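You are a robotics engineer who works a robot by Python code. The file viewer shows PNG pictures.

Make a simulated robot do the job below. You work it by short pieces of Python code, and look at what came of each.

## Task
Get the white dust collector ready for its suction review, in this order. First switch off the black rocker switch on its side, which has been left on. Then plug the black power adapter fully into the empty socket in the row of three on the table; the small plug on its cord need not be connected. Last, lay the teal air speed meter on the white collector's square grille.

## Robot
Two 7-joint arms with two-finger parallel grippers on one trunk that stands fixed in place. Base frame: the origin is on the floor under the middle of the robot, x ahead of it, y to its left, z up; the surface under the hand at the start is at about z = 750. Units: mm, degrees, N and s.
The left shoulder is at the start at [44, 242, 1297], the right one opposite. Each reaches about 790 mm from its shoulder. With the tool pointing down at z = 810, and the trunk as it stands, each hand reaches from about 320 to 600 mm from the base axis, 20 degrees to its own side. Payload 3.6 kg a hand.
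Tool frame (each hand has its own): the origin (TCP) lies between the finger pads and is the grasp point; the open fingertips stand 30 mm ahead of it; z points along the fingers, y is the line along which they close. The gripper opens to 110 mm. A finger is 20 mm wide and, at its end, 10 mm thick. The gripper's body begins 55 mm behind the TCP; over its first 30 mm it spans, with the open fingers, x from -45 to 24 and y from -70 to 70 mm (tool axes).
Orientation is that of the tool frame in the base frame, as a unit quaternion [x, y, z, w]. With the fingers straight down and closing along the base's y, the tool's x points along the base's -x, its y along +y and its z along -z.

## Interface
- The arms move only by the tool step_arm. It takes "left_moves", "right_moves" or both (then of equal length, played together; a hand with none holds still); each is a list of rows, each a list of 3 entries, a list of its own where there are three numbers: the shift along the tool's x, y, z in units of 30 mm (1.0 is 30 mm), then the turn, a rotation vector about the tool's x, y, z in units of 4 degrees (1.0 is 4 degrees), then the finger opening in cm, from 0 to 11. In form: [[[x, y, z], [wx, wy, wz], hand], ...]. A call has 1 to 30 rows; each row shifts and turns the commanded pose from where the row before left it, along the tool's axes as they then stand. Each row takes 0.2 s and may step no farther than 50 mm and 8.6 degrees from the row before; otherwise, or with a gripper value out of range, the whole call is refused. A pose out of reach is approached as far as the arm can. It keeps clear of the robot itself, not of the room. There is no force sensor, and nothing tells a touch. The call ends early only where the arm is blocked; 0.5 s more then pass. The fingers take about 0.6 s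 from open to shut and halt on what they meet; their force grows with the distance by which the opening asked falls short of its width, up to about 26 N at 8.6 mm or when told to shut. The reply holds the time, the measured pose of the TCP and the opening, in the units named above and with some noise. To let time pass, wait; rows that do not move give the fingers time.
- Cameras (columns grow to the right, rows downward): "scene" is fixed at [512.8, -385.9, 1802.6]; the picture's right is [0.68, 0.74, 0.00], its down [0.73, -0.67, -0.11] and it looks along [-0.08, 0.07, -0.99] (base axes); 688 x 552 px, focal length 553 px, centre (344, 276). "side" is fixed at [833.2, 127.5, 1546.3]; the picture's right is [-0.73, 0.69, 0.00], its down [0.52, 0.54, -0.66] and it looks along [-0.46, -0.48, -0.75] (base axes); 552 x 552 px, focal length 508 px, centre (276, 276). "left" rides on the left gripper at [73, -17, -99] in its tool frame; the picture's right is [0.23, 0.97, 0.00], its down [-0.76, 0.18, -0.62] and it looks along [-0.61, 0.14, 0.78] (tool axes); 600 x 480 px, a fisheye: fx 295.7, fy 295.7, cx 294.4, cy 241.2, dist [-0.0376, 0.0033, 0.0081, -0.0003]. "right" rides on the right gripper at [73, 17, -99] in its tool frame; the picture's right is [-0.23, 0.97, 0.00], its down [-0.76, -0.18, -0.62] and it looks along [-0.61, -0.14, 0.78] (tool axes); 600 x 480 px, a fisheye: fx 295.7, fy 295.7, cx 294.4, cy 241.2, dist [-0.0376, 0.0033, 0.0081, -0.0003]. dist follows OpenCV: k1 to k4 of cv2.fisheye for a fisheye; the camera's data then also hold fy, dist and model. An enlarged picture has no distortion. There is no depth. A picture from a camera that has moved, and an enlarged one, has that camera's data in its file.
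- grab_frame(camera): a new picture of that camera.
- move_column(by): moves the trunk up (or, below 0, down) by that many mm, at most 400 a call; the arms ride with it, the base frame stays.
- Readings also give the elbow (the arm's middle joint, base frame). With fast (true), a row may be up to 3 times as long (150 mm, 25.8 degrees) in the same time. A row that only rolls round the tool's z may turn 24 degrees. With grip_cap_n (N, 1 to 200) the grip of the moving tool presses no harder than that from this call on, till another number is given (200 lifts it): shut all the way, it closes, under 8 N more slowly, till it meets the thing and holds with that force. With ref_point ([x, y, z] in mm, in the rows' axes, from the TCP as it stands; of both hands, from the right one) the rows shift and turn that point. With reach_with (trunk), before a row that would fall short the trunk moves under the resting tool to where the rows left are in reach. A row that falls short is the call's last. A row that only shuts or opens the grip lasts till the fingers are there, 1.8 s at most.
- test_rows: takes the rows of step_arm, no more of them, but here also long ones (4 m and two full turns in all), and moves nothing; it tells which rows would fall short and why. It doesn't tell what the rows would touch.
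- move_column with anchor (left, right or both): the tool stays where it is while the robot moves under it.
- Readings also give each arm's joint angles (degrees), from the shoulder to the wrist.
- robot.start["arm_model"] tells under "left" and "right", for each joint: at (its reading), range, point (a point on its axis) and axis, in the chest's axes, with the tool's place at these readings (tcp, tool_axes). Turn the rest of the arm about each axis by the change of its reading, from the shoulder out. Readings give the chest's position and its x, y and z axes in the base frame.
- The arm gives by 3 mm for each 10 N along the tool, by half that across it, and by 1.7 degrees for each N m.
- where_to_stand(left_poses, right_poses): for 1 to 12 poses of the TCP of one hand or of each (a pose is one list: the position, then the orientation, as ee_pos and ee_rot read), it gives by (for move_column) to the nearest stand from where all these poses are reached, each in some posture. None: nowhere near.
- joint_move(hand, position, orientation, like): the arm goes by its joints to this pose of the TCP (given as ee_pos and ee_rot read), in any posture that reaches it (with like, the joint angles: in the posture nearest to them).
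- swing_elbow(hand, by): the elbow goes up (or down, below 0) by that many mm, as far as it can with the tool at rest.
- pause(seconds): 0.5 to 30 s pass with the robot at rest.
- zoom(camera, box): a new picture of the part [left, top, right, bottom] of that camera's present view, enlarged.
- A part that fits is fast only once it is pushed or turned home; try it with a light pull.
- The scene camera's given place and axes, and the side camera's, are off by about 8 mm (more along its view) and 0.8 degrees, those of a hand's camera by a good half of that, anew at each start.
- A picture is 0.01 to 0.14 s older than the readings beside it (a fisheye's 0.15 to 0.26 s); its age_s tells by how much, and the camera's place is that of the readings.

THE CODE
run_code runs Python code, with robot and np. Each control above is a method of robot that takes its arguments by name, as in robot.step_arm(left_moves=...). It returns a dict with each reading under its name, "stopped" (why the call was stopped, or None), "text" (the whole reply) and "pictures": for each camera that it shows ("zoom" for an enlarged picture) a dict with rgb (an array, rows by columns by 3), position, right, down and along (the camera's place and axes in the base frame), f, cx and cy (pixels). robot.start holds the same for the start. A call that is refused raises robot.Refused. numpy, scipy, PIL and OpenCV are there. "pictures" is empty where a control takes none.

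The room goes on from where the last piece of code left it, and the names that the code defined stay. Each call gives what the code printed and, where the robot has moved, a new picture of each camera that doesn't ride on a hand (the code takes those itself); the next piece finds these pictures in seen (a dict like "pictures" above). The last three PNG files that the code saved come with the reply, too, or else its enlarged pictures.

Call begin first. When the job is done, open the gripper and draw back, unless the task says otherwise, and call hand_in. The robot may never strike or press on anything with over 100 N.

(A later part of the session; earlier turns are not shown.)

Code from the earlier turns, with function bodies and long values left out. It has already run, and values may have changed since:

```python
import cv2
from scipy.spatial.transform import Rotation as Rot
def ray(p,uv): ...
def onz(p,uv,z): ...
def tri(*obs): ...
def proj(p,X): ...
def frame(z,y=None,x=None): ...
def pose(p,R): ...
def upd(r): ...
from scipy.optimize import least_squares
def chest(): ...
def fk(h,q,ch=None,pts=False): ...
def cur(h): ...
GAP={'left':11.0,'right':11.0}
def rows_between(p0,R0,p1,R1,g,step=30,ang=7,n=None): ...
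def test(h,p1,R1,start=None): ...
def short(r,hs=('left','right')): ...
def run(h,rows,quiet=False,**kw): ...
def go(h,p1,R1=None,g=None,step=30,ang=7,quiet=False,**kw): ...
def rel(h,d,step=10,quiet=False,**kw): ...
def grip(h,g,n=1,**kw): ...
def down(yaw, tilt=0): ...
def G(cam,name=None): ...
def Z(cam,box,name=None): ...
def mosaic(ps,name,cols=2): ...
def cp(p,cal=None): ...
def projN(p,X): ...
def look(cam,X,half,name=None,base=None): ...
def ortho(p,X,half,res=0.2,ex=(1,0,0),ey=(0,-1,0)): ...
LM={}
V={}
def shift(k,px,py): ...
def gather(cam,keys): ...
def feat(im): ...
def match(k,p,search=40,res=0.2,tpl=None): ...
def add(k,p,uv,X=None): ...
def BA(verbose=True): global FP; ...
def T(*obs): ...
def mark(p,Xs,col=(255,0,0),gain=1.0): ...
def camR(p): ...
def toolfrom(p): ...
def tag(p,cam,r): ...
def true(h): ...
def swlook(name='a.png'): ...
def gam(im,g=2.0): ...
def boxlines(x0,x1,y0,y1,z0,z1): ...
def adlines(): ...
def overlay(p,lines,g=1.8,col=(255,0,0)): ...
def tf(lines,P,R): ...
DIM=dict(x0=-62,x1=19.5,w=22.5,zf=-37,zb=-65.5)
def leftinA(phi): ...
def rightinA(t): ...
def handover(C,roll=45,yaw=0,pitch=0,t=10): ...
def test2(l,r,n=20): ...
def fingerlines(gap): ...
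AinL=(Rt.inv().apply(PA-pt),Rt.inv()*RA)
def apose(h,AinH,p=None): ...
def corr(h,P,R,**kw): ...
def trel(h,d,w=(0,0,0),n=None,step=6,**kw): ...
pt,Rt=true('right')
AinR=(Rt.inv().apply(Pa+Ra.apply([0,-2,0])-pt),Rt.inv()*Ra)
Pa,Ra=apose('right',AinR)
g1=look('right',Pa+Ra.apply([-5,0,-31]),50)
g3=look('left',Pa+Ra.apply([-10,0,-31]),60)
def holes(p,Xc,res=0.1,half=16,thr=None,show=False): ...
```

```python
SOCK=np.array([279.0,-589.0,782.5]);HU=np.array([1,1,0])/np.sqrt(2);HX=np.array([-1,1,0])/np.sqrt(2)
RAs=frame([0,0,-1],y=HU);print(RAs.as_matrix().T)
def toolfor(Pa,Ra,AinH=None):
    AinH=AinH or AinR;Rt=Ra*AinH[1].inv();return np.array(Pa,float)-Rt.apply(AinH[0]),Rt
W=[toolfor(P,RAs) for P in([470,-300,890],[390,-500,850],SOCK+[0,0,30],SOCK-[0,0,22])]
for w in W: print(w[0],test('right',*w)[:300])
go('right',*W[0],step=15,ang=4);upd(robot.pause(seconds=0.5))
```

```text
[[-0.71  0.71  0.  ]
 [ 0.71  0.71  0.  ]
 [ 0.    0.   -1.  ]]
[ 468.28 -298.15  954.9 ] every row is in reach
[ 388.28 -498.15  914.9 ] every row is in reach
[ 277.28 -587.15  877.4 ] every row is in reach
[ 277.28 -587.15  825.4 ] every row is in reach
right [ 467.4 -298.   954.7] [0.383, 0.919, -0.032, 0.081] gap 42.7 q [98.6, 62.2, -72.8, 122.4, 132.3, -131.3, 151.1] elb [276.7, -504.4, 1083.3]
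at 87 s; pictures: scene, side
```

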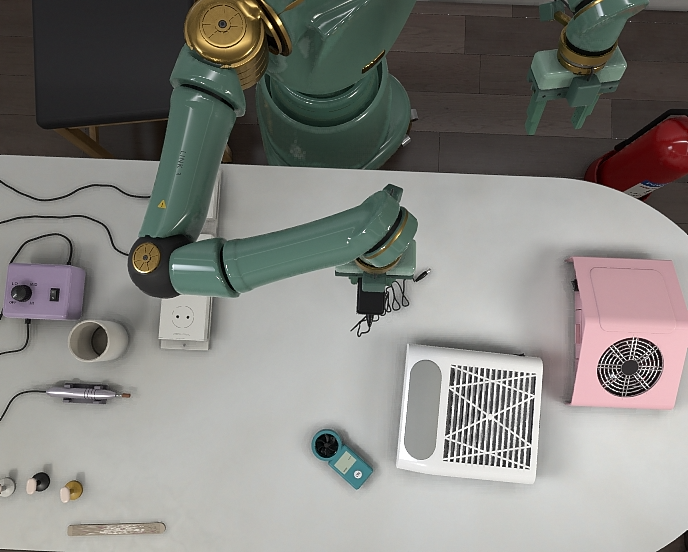

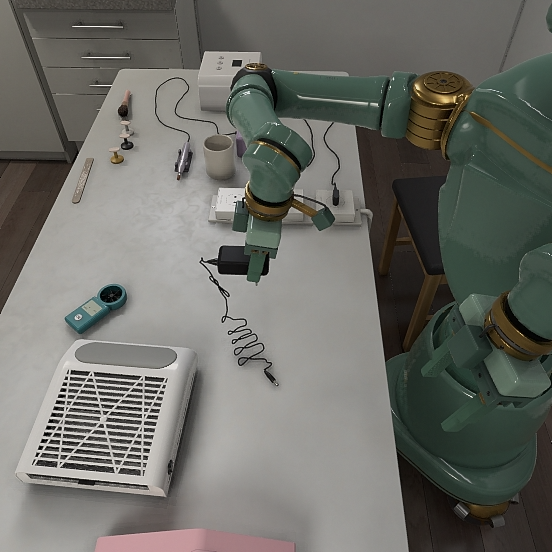

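```python
go('right',*W[1],step=18,ang=4)
go('right',*W[2],step=12,ang=4);upd(robot.pause(seconds=1))
def socklines(S=None):
    S=SOCK if S is None else S;L=[]
    for y in(-9.5,9.5):
        c=S+y*HU;t=np.linspace(0,2*np.pi,13);P=[c+2.75*np.array([np.cos(a),np.sin(a),0]) for a in t];L+=list(zip(P[:-1],P[1:]))
    return L
Pa,Ra=apose('right',AinR);print(Pa-SOCK,(RAs.inv()*Ra).as_rotvec(degrees=True))
h1=look('right',(Pa+SOCK)/2,28);h2=look('side',SOCK+[0,0,35],75);h3=look('scene',SOCK+[0,0,15],60)
mosaic([overlay(p,tf(adlines(),Pa,Ra)+socklines(),1.3) for p in(h1,h2,h3)],'ins1.png',2)
```

```text
right [ 387.9 -498.2  916.8] [0.383, 0.92, -0.035, 0.08] gap 42.7 q [84.3, 99.8, -69.7, 120.9, 116.0, -102.8, 99.4] elb [86.0, -554.2, 1107.3]
right [ 275.8 -587.3  876.8] [0.383, 0.92, -0.034, 0.08] gap 42.7 q [87.4, 121.6, -86.5, 119.1, 108.7, -82.1, 68.3] elb [-21.9, -526.1, 1128.1]
[-2.55  0.12 28.16] [0.04 0.08 0.  ]
at 96 s; pictures: scene, side, ins1.png
```

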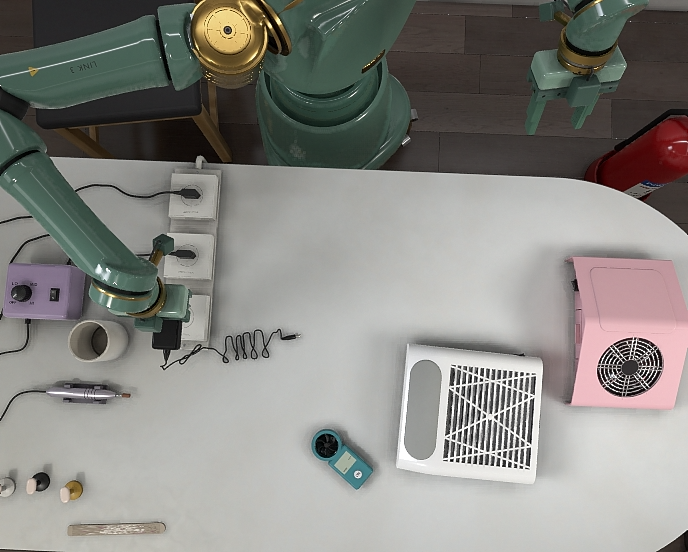

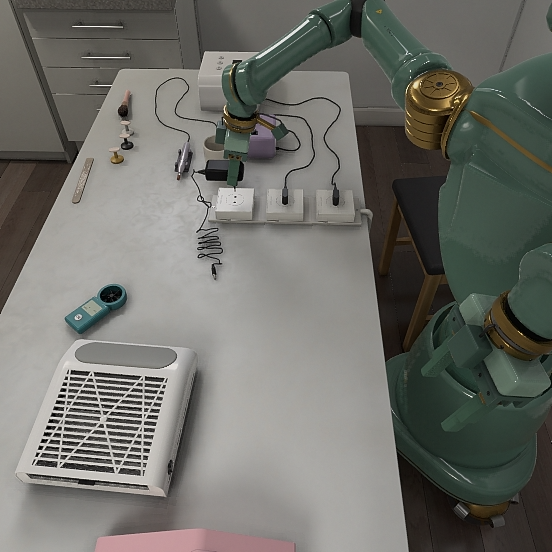

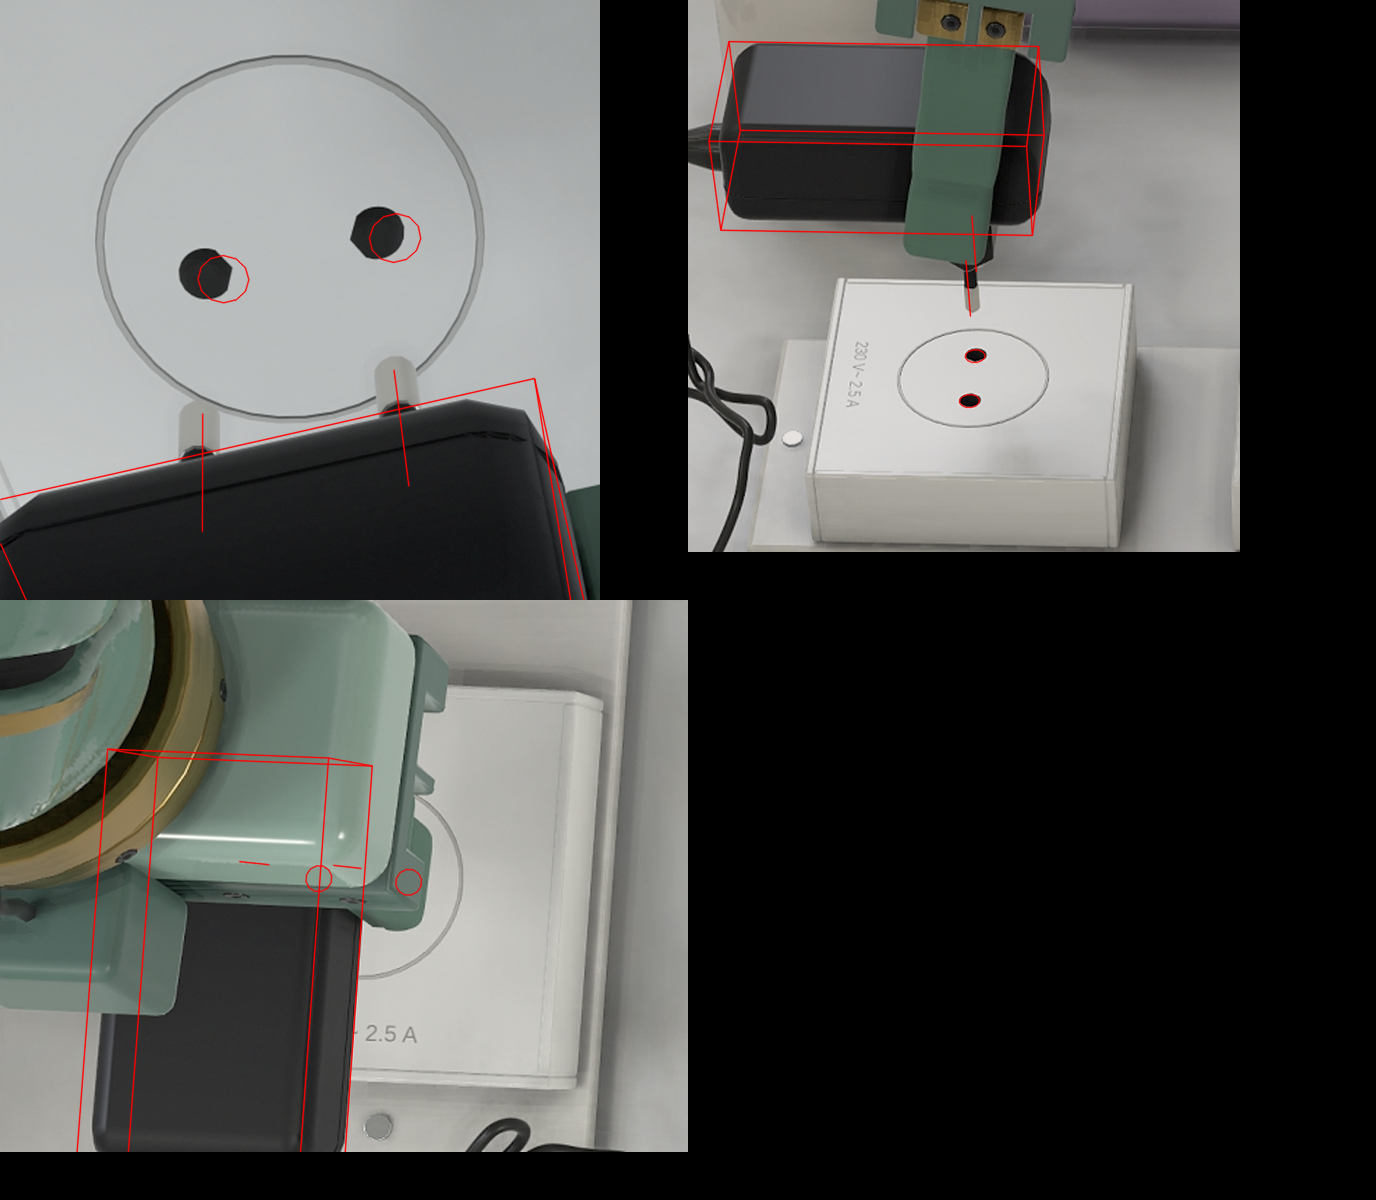

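```python
def anchored(p,huv):
    """camera shifted so that the two holes (-y,+y) fall where they are seen"""
    q=cp(p);H=[SOCK+y*HU for y in(-9.5,9.5)];o=q['position'].copy()
    def res(x):
        q['position']=o+x;r=[]
        for X,uv in zip(H,huv):
            oo,d=ray(q,uv);v=X-oo;r+=list((v-d*(v@d))/0.1)
        return np.r_[r,x/1.5]
    x=least_squares(res,np.zeros(3)).x;q['position']=o+x;return q,x
def pinfit(obs):
    def res(x):
        c=SOCK+x[0]*HX+x[1]*HU+[0,0,x[2]+2];u=Rot.from_euler('z',x[3],degrees=True).apply(HU);r=[]
        for q,y,uv,sd in obs:
            oo,d=ray(q,uv);v=c+y*u-oo;r+=list((v-d*(v@d))/sd)
        return np.array(r)
    o=least_squares(res,[0,0,10,0]);return o.x,np.abs(o.fun).max()
q1,x1=anchored(h1,[(205,273.5),(377.5,233)]);q2,x2=anchored(h2,[(287.5,355.5),(281.5,401)]);print(x1,x2)
x,e=pinfit([(q1,-9.5,(198.5,421),0.15),(q1,9.5,(395.5,376),0.15),(q2,9.5,(284,304),0.3)]);print('dx,dy,h,yaw',x,e)
```

```text
[ 1.93  0.44 -0.04] [ 0.01 -0.29 -0.05]
dx,dy,h,yaw [ 3.29  0.29 31.44 -0.5 ] 1.6256444392987155
at 96 s; pictures: none, as the robot has not moved
```

```python
def movepin(d,yaw=0,step=5,n=None,quiet=False):
    pt,Rt=true('right');Pa=pt+Rt.apply(AinR[0]);dR=Rot.from_euler('z',yaw,degrees=True)
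    p1=Pa+np.array(d,float)+dR.apply(pt-Pa)
    return run('right',rows_between(pt,Rt,p1,dR*Rt,GAP['right'],step=step,ang=2,n=n),quiet)
movepin(-x[0]*HX-x[1]*HU+[0,0,-23],0.3);upd(robot.pause(seconds=1))
cnt=[0]
def inslook():
    Pa,Ra=apose('right',AinR);print('model',(Pa-SOCK)@HX,(Pa-SOCK)@HU,(Pa-SOCK)[2],(RAs.inv()*Ra).as_rotvec(degrees=True))
    h1=look('right',SOCK+[0,0,3],20);h2=look('side',SOCK+[0,0,12],40)
    cnt[0]+=1;mosaic([h1,h2],f'ins_{cnt[0]}.png',2);return h1,h2
h1,h2=inslook()
```

```text
right [ 279.1 -592.1  851.6] [0.378, 0.922, -0.033, 0.078] gap 42.7 q [87.2, 119.8, -90.7, 117.4, 105.0, -77.5, 66.5] elb [-19.8, -529.3, 1128.3]
model -2.5582533519633666 -3.1871347384264492 5.573808253420225 [ 0.22  0.11 -0.44]
at 99 s; pictures: scene, side, ins_1.png
```

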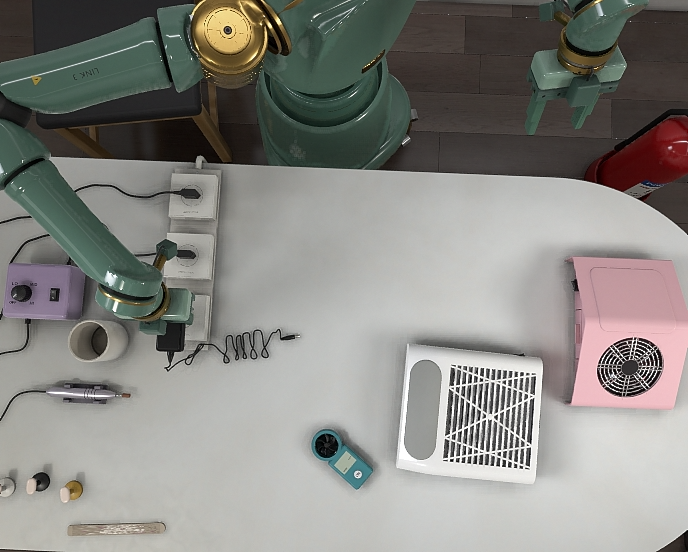

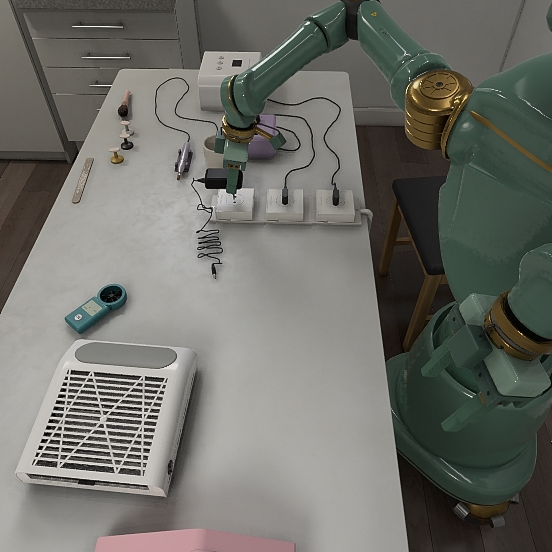

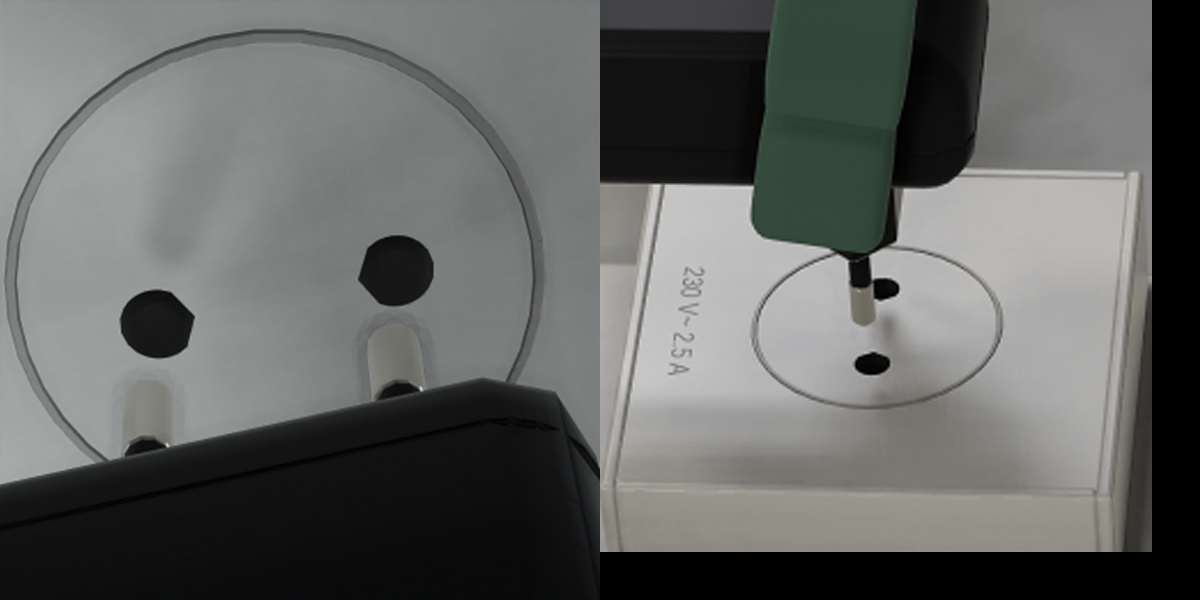

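```python
q1,x1=anchored(h1,[(156.5,324),(397,270)]);q2,x2=anchored(h2,[(283,288.5),(272,363.5)]);print(x1,x2)
x,e=pinfit([(q1,-9.5,(146.5,402),0.15),(q1,9.5,(393.5,348),0.15),(q2,9.5,(263,315),0.2)]);print('dx,dy,h,yaw',x,e)
```

```text
[ 1.76  0.91 -1.04] [ 0.27 -0.34 -0.22]
dx,dy,h,yaw [-0.89 -1.04  7.22 -0.46] 0.8492507791629578
at 99 s; pictures: none, as the robot has not moved
```

```python
movepin(-x[0]*HX-x[1]*HU+[0,0,-4],0.45,n=4);upd(robot.pause(seconds=1))
h1,h2=inslook()
```

```text
right [ 278.3 -588.8  848.9] [0.374, 0.924, -0.034, 0.078] gap 42.7 q [87.2, 119.6, -91.2, 117.6, 104.4, -76.8, 66.2] elb [-15.5, -526.1, 1126.8]
model -2.567641837913206 -0.49177914073103784 1.4870717820572281 [ 0.02  0.19 -0.95]
at 101 s; pictures: scene, side, ins_2.png
```

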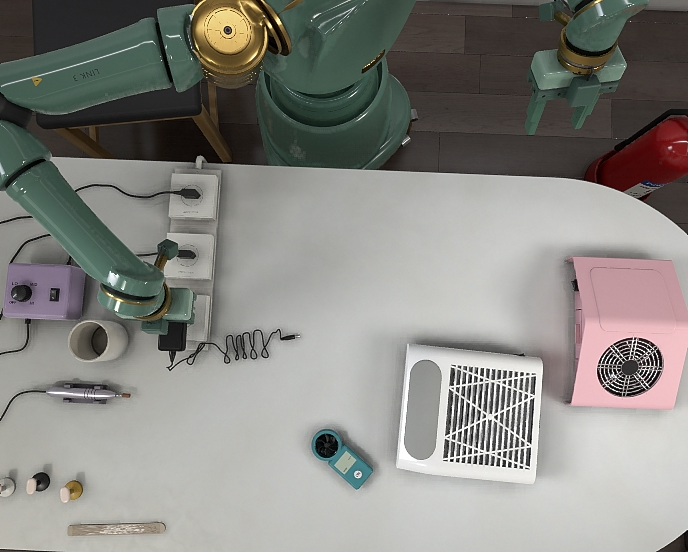

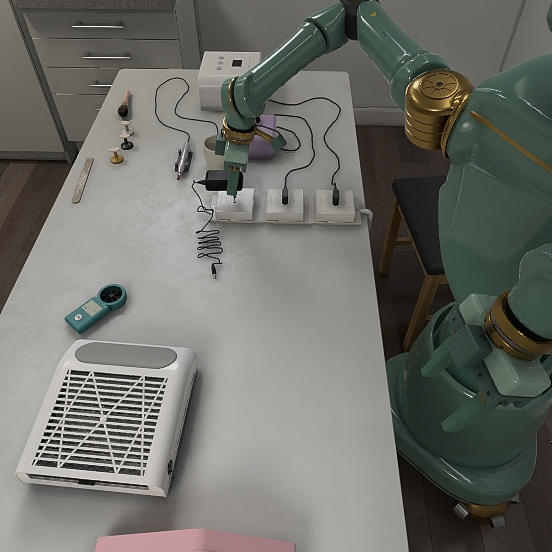

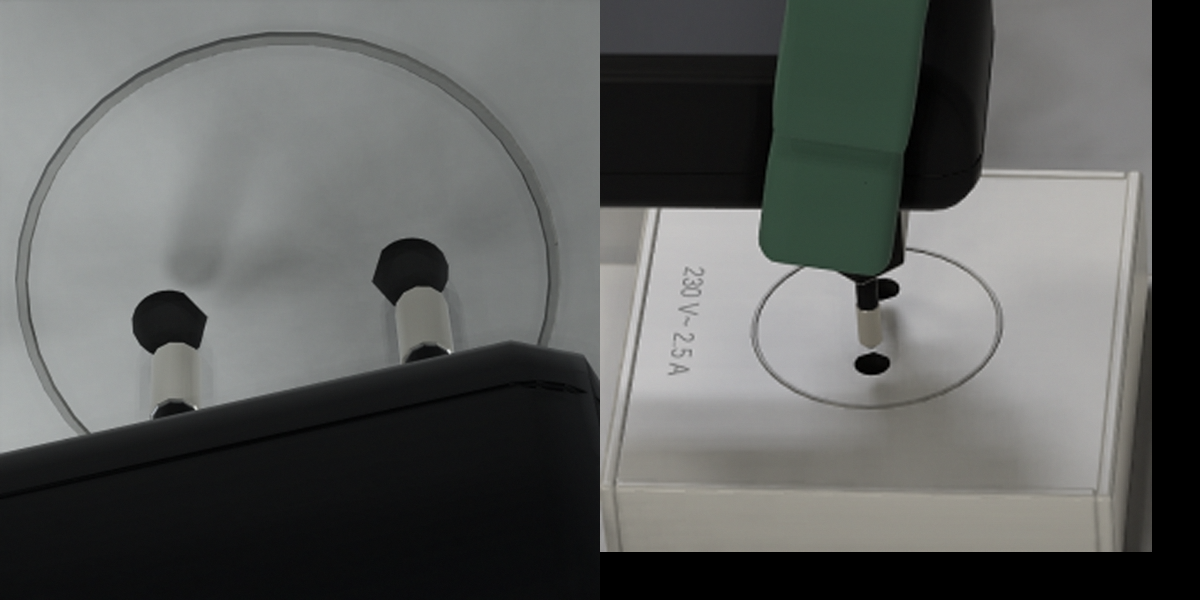

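```python
q1,x1=anchored(h1,[(169,323),(411.5,271.5)]);q2,x2=anchored(h2,[(283,288.5),(272,363.5)]);print(x1,x2)
x,e=pinfit([(q1,-9.5,(174,365),0.15),(q1,9.5,(421.5,310),0.15),(q2,9.5,(270.5,338),0.2)]);print('dx,dy,h,yaw',x,e)
```

```text
[ 0.36  0.57 -0.56] [ 0.27 -0.34 -0.22]
dx,dy,h,yaw [-0.05  0.38  3.68  0.46] 0.1711343770741299
at 101 s; pictures: none, as the robot has not moved
```

```python
movepin(-0.3*HU+[0,0,-1],-0.2,n=2,quiet=True)
movepin([0,0,-7],0,n=7);upd(robot.pause(seconds=0.5))
h1,h2=inslook()
```

```text
right [ 278.7 -588.9  842.4] [0.374, 0.924, -0.034, 0.078] gap 42.7 q [88.6, 119.3, -93.5, 117.4, 102.9, -76.2, 66.3] elb [-16.3, -530.5, 1121.0]
model -2.6844567994242734 -0.18718360997778125 -7.7656267463296444 [ 0.09  0.24 -1.04]
at 103 s; pictures: scene, side, ins_3.png
```

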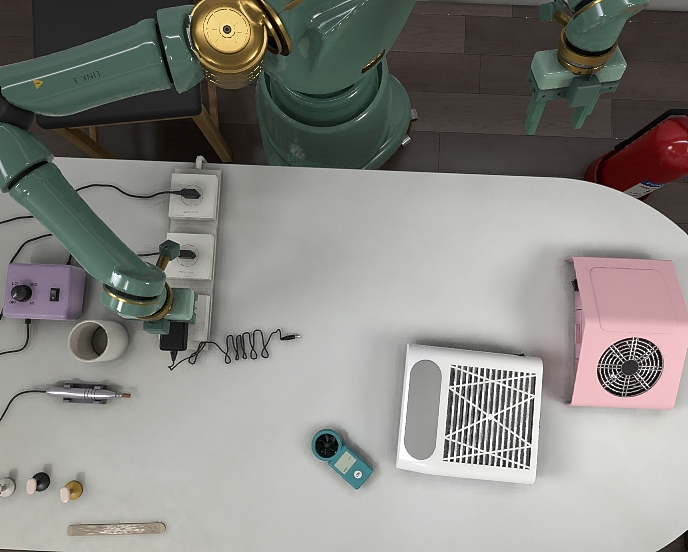

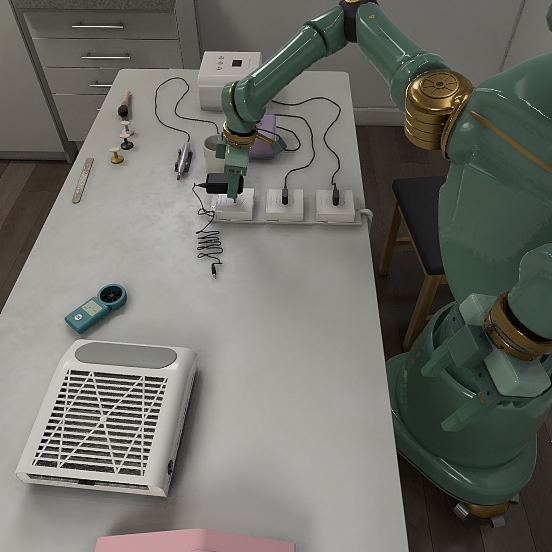

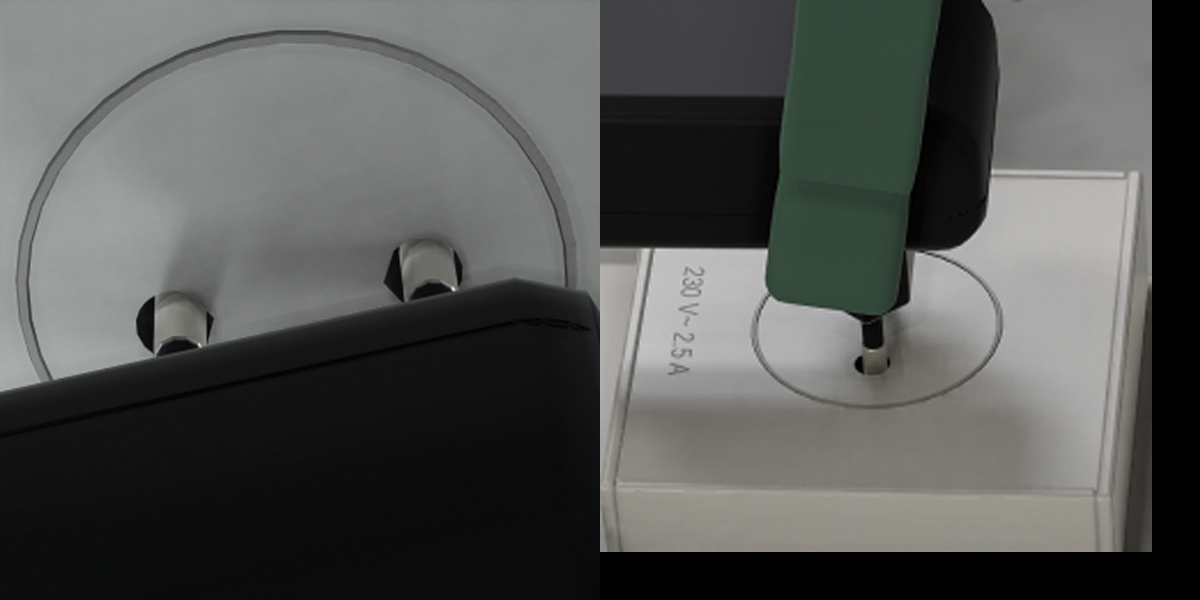

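```python
movepin(-0.3*HU-0.3*HX+[0,0,-9],0,n=8);upd(robot.pause(seconds=0.5))
h1,h2=inslook()
```

```text
right [ 278.3 -588.6  833.7] [0.376, 0.923, -0.035, 0.081] gap 42.7 q [88.5, 119.0, -94.9, 117.4, 101.0, -74.2, 66.7] elb [-15.4, -528.3, 1122.3]
model -1.7823137248000438 -0.9205382685262645 -14.308748300567231 [ 0.02 -0.19 -0.68]
at 106 s; pictures: scene, side, ins_4.png
```

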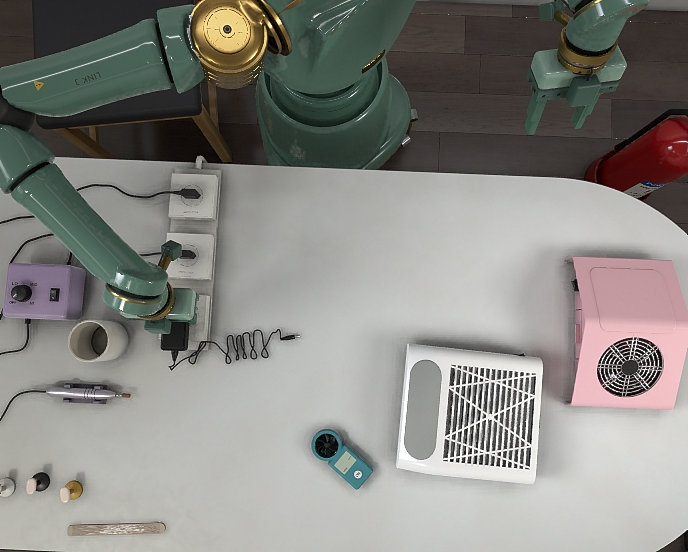

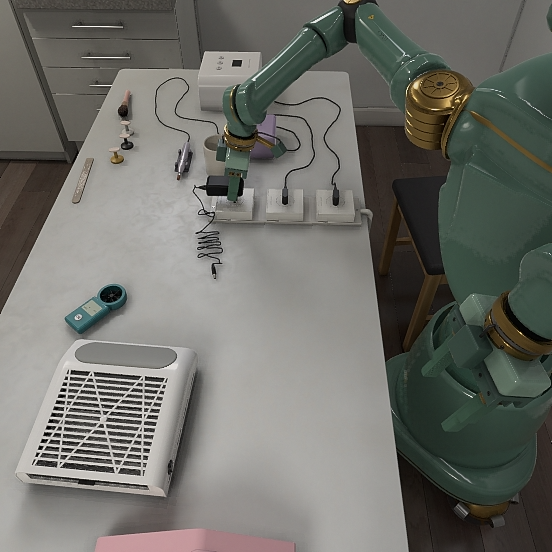

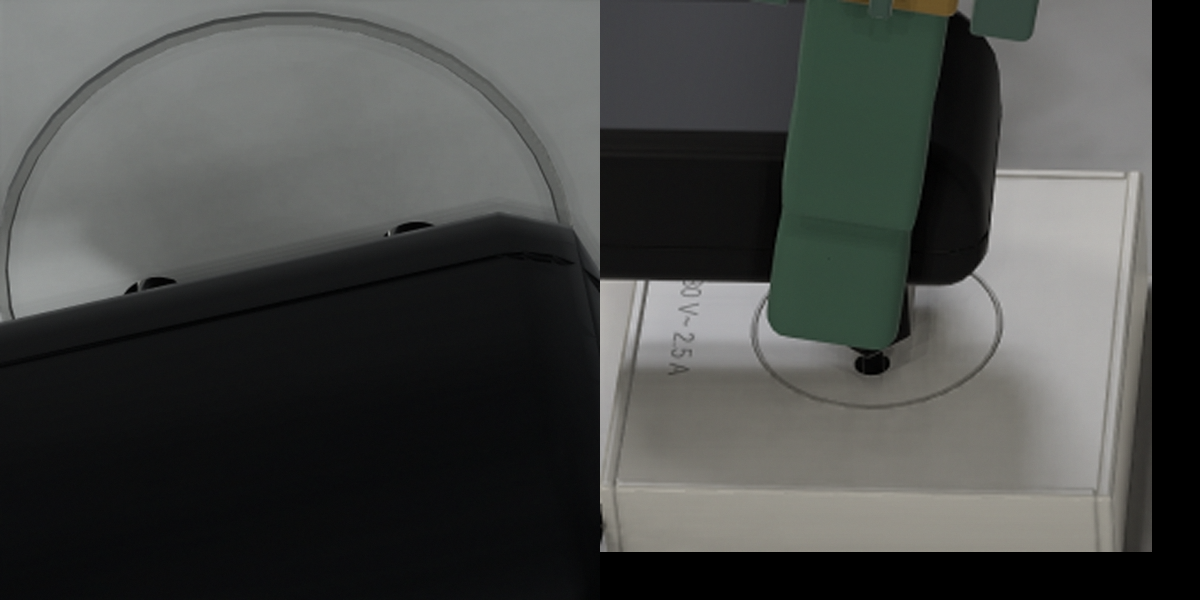

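```python
hs_prev=h2
movepin([0,0,-10],0,n=8);upd(robot.pause(seconds=0.5))
h1,h2=inslook()
```

```text
right [ 278.3 -588.8  831.9] [0.377, 0.922, -0.037, 0.082] gap 42.7 q [88.2, 118.6, -95.5, 117.2, 100.0, -73.1, 66.9] elb [-10.3, -529.9, 1121.4]
model -2.0722016823556215 -1.8990549393437786 -17.024289946794852 [ 0.26 -0.44 -0.58]
at 108 s; pictures: scene, side, ins_5.png
```

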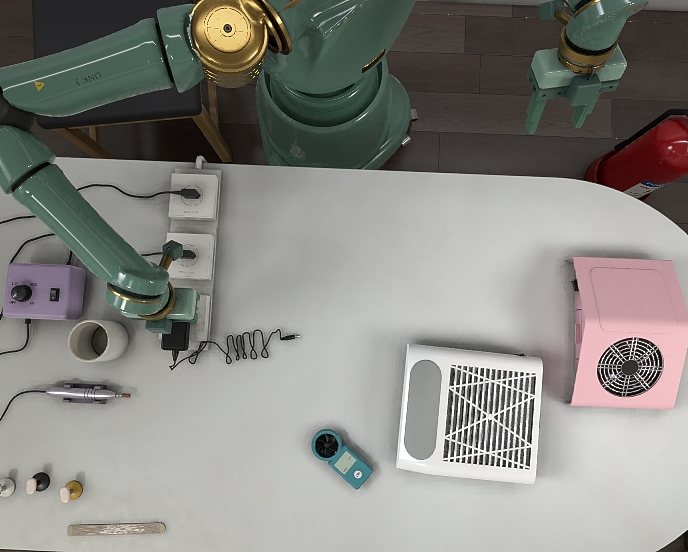

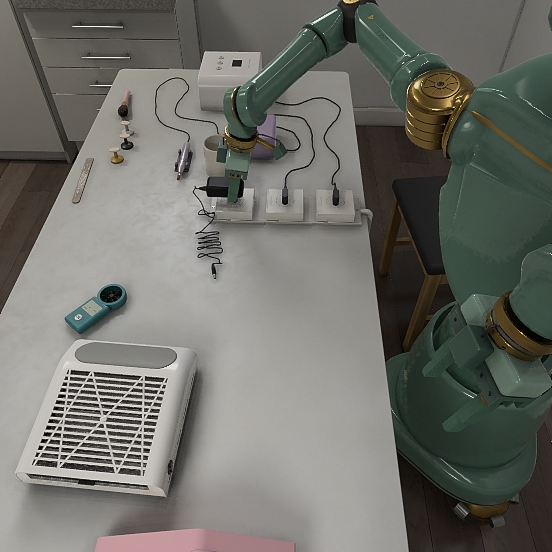

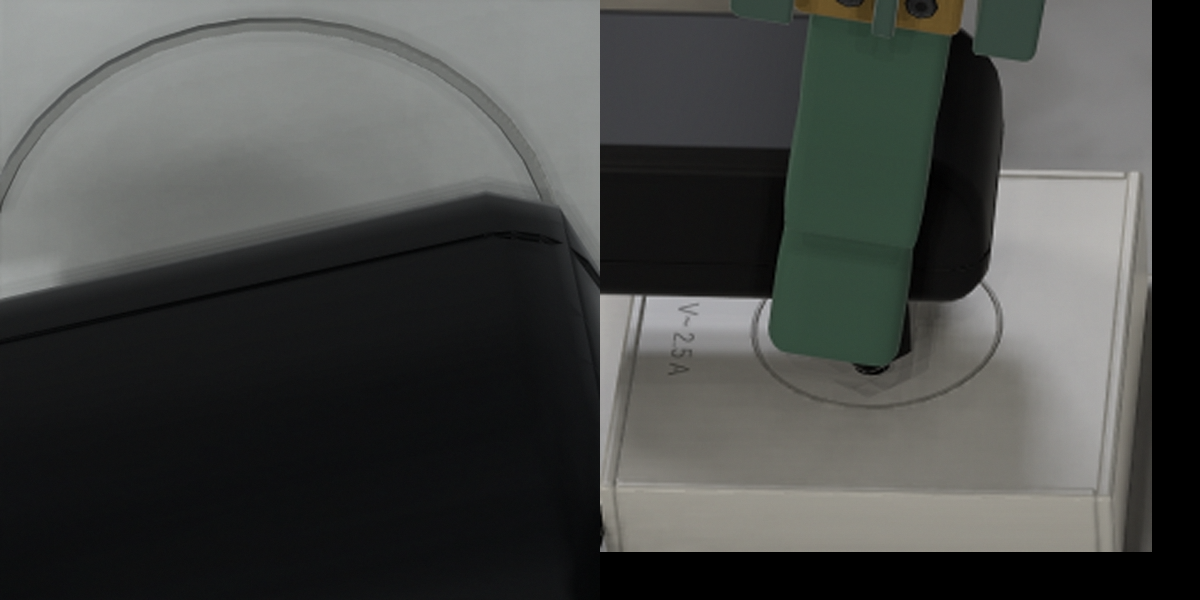

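```python
def edge_y(p,cols=(60,130),rows=(230,360)):
    g=cv2.cvtColor(p['rgb'],cv2.COLOR_RGB2GRAY).astype(float)[rows[0]:rows[1],cols[0]:cols[1]].mean(1)
    d=np.gradient(cv2.GaussianBlur(g[:,None],(0,0),1.0)[:,0]);i=int(np.argmax(d));w=np.clip(d[i-3:i+4],0,None)
    return rows[0]+i+(w*np.arange(-3,4)).sum()/w.sum()
pxmm=np.linalg.norm(proj(cp(h2),SOCK+[0,0,20])-proj(cp(h2),SOCK+[0,0,21]));print('px/mm',pxmm,edge_y(hs_prev),edge_y(h2))
movepin([0,0,-5],0,n=5);upd(robot.pause(seconds=0.5))
h1,h2=inslook();print(edge_y(h2))
```

```text
px/mm 4.776208619844664 280.4424892702275 296.03373149220033
right [ 278.5 -588.9  826.4] [0.378, 0.922, -0.035, 0.081] gap 42.7 q [88.1, 118.1, -96.3, 116.7, 99.7, -72.2, 66.5] elb [-11.9, -527.8, 1119.3]
model -2.222348340325046 -0.8235299840400104 -22.611376541784352 [ 0.1  -0.23 -0.56]
318.5422503154305
at 110 s; pictures: scene, side, ins_6.png
```

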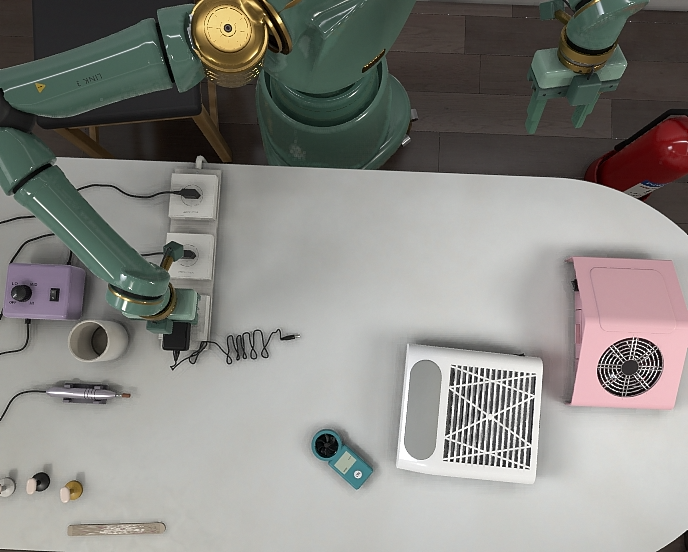

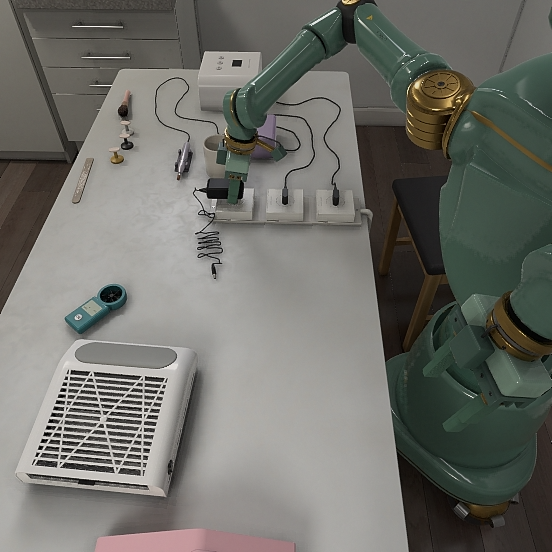

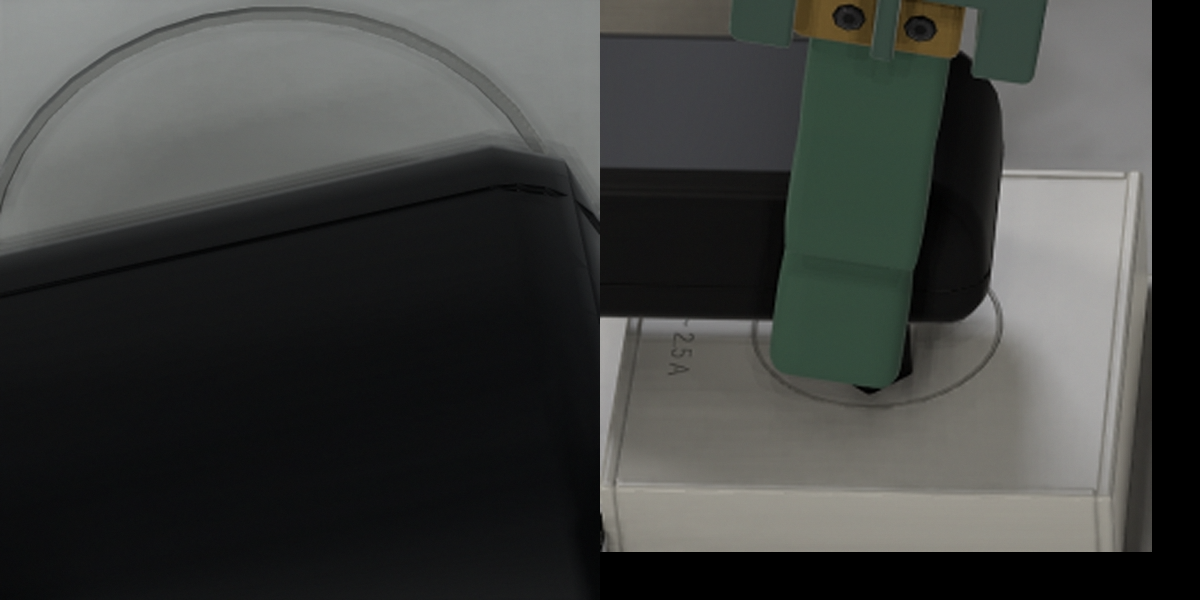

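```python
print('seated apex expected at',proj(anchored(h2,[(283,288.5),(272,363.5)])[0],SOCK+17.6*HU))
movepin([0,0,-3],0,n=3);upd(robot.pause(seconds=0.5))
h1,h2=inslook();print(edge_y(h2))
```

```text
seated apex expected at [268.81 395.44]
right [ 278.4 -588.8  826.4] [0.377, 0.922, -0.035, 0.084] gap 42.7 q [88.1, 118.2, -96.3, 116.7, 99.4, -71.9, 66.5] elb [-10.9, -530.1, 1121.2]
model -2.041687220397757 -1.578510547334884 -20.70244517543597 [-0.07 -0.52 -0.56]
317.93739825861826
at 111 s; pictures: scene, side, ins_7.png
```

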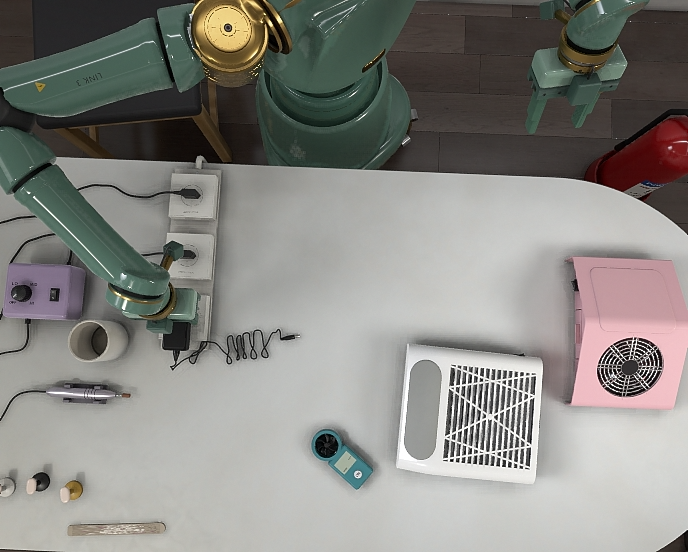

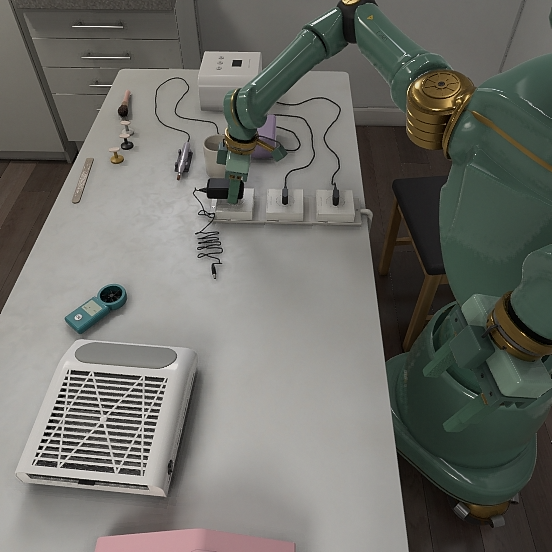

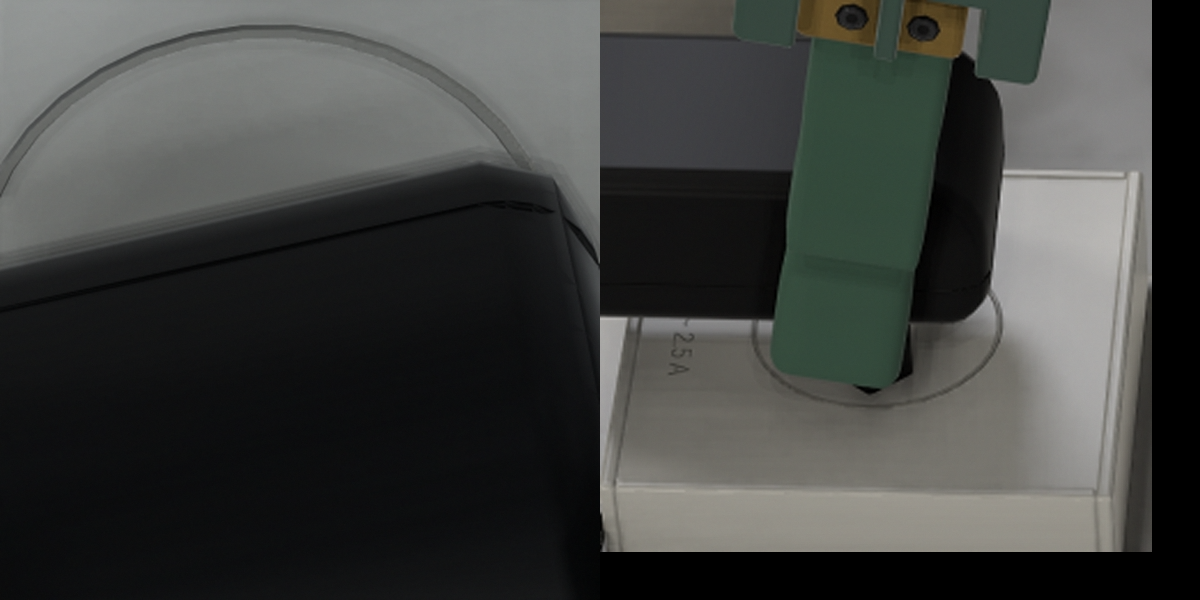

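```python
movepin([0,0,12],0,n=6);upd(robot.pause(seconds=0.5))
hA=look('side',SOCK+[0,0,12],40);print('unloaded',edge_y(hA))
movepin([0,0,1.8],0,n=2);upd(robot.pause(seconds=0.5))
hB=look('side',SOCK+[0,0,12],40);print('pulled',edge_y(hB))
mosaic([hA,hB],'pull.png')
```

```text
right [ 278.7 -589.2  826.4] [0.377, 0.922, -0.034, 0.08] gap 42.7 q [87.5, 118.4, -95.6, 117.0, 100.1, -72.3, 66.4] elb [-10.5, -526.4, 1119.9]
unloaded 318.9042557557376
right [ 278.8 -589.2  826.4] [0.377, 0.922, -0.034, 0.079] gap 42.7 q [87.5, 118.4, -95.6, 116.9, 100.3, -72.3, 66.4] elb [-11.7, -528.3, 1120.3]
pulled 318.8998548118439
at 114 s; pictures: scene, side, pull.png
```

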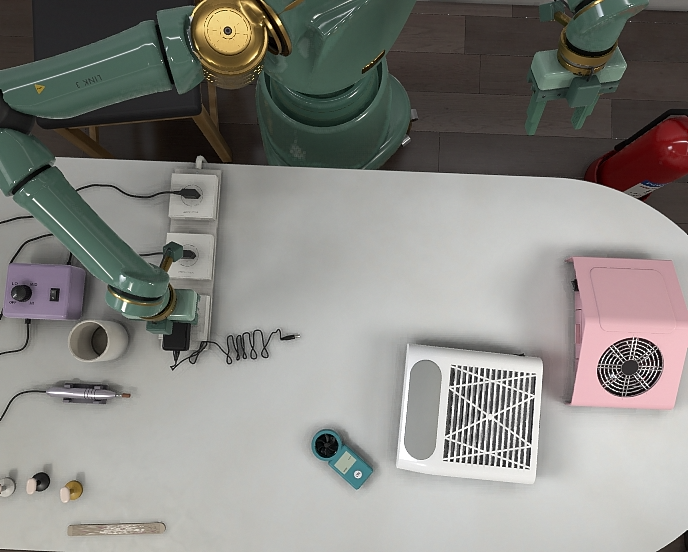

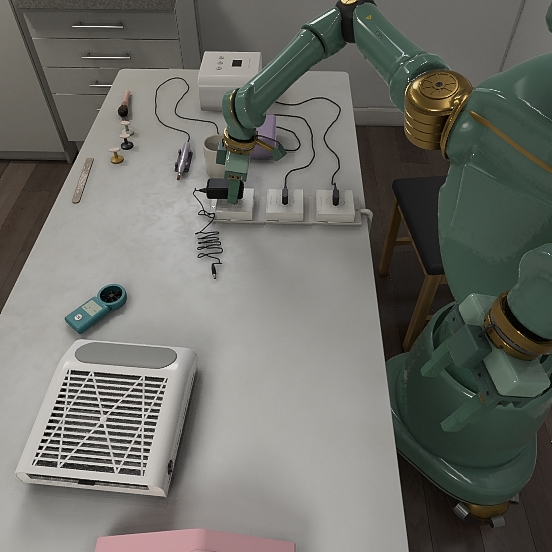

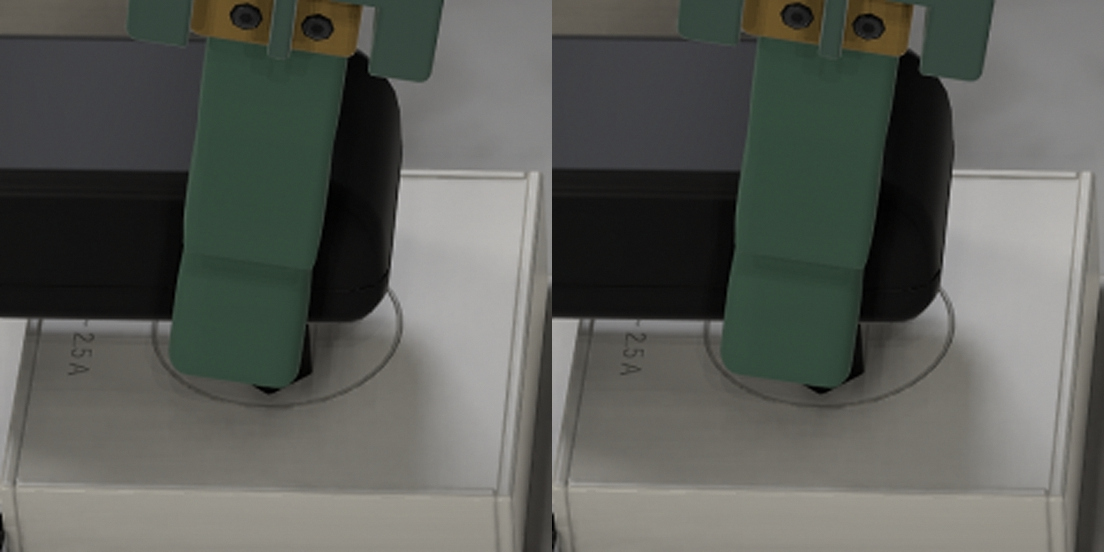

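```python
movepin([0,0,-2.5],0,n=2,quiet=True)
grip('right',6.2,n=2)
rel('right',[0,0,70],step=10);upd(robot.pause(seconds=1))
hA=look('side',SOCK+[0,0,12],40);print('released',edge_y(hA))
hB=look('side',SOCK+[0,0,12]-20*HX,90);hC=look('right',SOCK+[0,0,12],50)
mosaic([hA,hB,hC],'released.png',3)
```

```text
right [ 278.2 -589.2  826.4] [0.378, 0.922, -0.033, 0.079] gap 61.7 q [89.4, 118.3, -97.0, 116.8, 99.8, -73.2, 66.6] elb [-14.8, -531.1, 1118.4]
right [ 279.9 -588.   897.4] [0.377, 0.922, -0.033, 0.081] gap 61.7 q [87.1, 122.1, -82.6, 118.9, 112.4, -85.7, 68.2] elb [-29.2, -519.6, 1132.9]
released 318.73230990970694
at 118 s; pictures: scene, side, released.png
```

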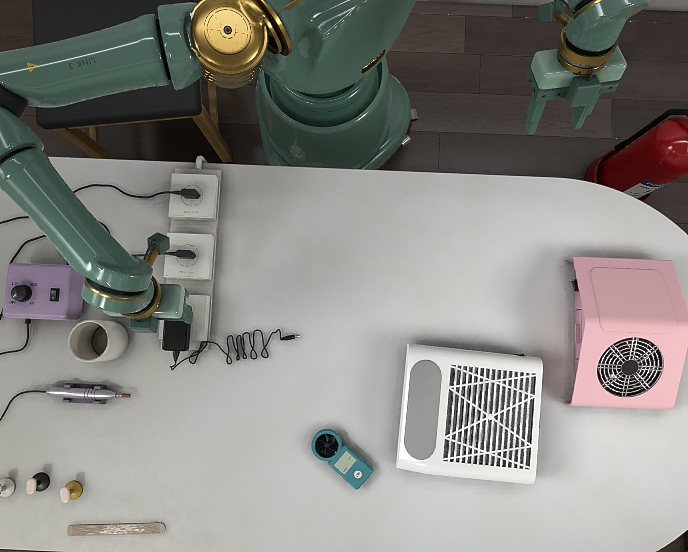

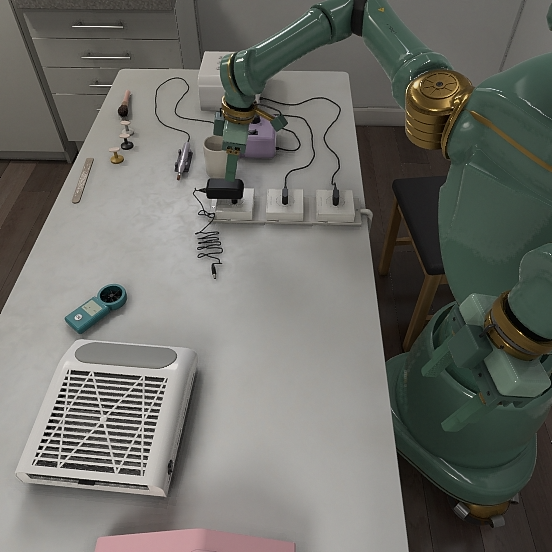

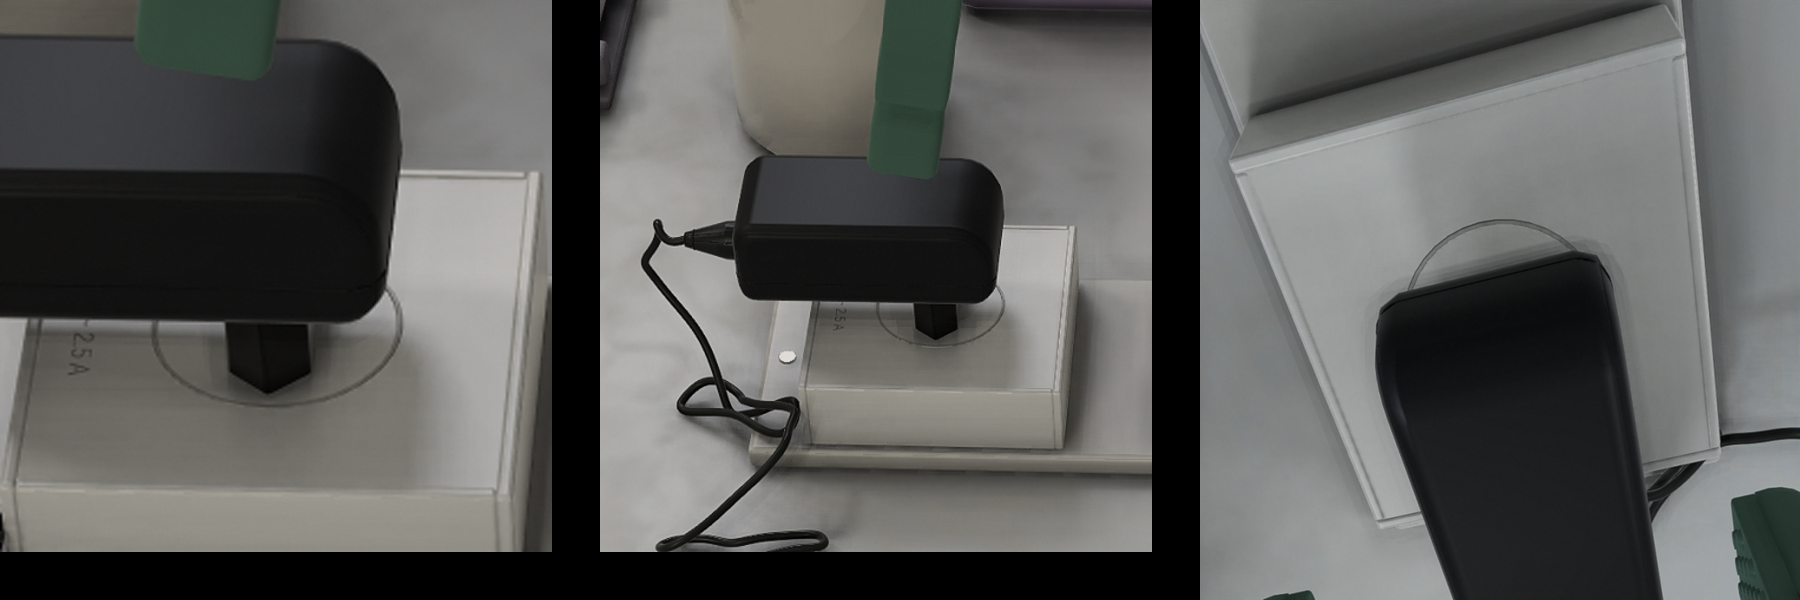

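```python
go('right',[320,-560,960],step=20)
go('right',[560,-500,930],down(0,20),g=7.5);upd(robot.pause(seconds=0.5))
MC=np.array([665,-548,767.5])
m1=look('right',MC,75);m2=look('side',MC,85);m3=V['btn'][0]
gz=look('scene',LM['grille'],140)
def grid(im,X,half,res,stepmm=20):
    im=im.copy();n=im.shape[0]//2
    for ax_,c in((0,X[0]),(1,X[1])):
        for v in np.arange(np.ceil((c-half)/stepmm)*stepmm,c+half,stepmm):
            k=int(round(n+(v-c)/res*(1 if ax_==0 else -1)))
            if ax_==0: cv2.line(im,(k,0),(k,10),(255,0,0),1);cv2.putText(im,str(int(v)),(k-12,22),0,0.35,(255,0,0),1)
            else: cv2.line(im,(0,k),(10,k),(255,0,0),1);cv2.putText(im,str(int(v)),(12,k+4),0,0.35,(255,0,0),1)
    return im
mosaic([m1,m2,grid(ortho(m1,MC,75,0.25),MC,75,0.25),grid(ortho(gz,LM['grille'],150,0.5),LM['grille'],150,0.5)],'meter.png')
```

```text
right [ 318.2 -561.8  959.5] [0.377, 0.922, -0.034, 0.08] gap 61.7 q [81.3, 116.4, -64.9, 119.1, 123.7, -99.5, 80.4] elb [3.7, -534.7, 1148.4]
right [ 560.  -497.   929.5] [-0.003, 0.985, 0.001, 0.174] gap 74.5 q [83.8, 74.8, -61.4, 90.0, 109.0, -95.1, 41.8] elb [210.7, -534.7, 1071.6]
at 122 s; pictures: scene, side, meter.png
```

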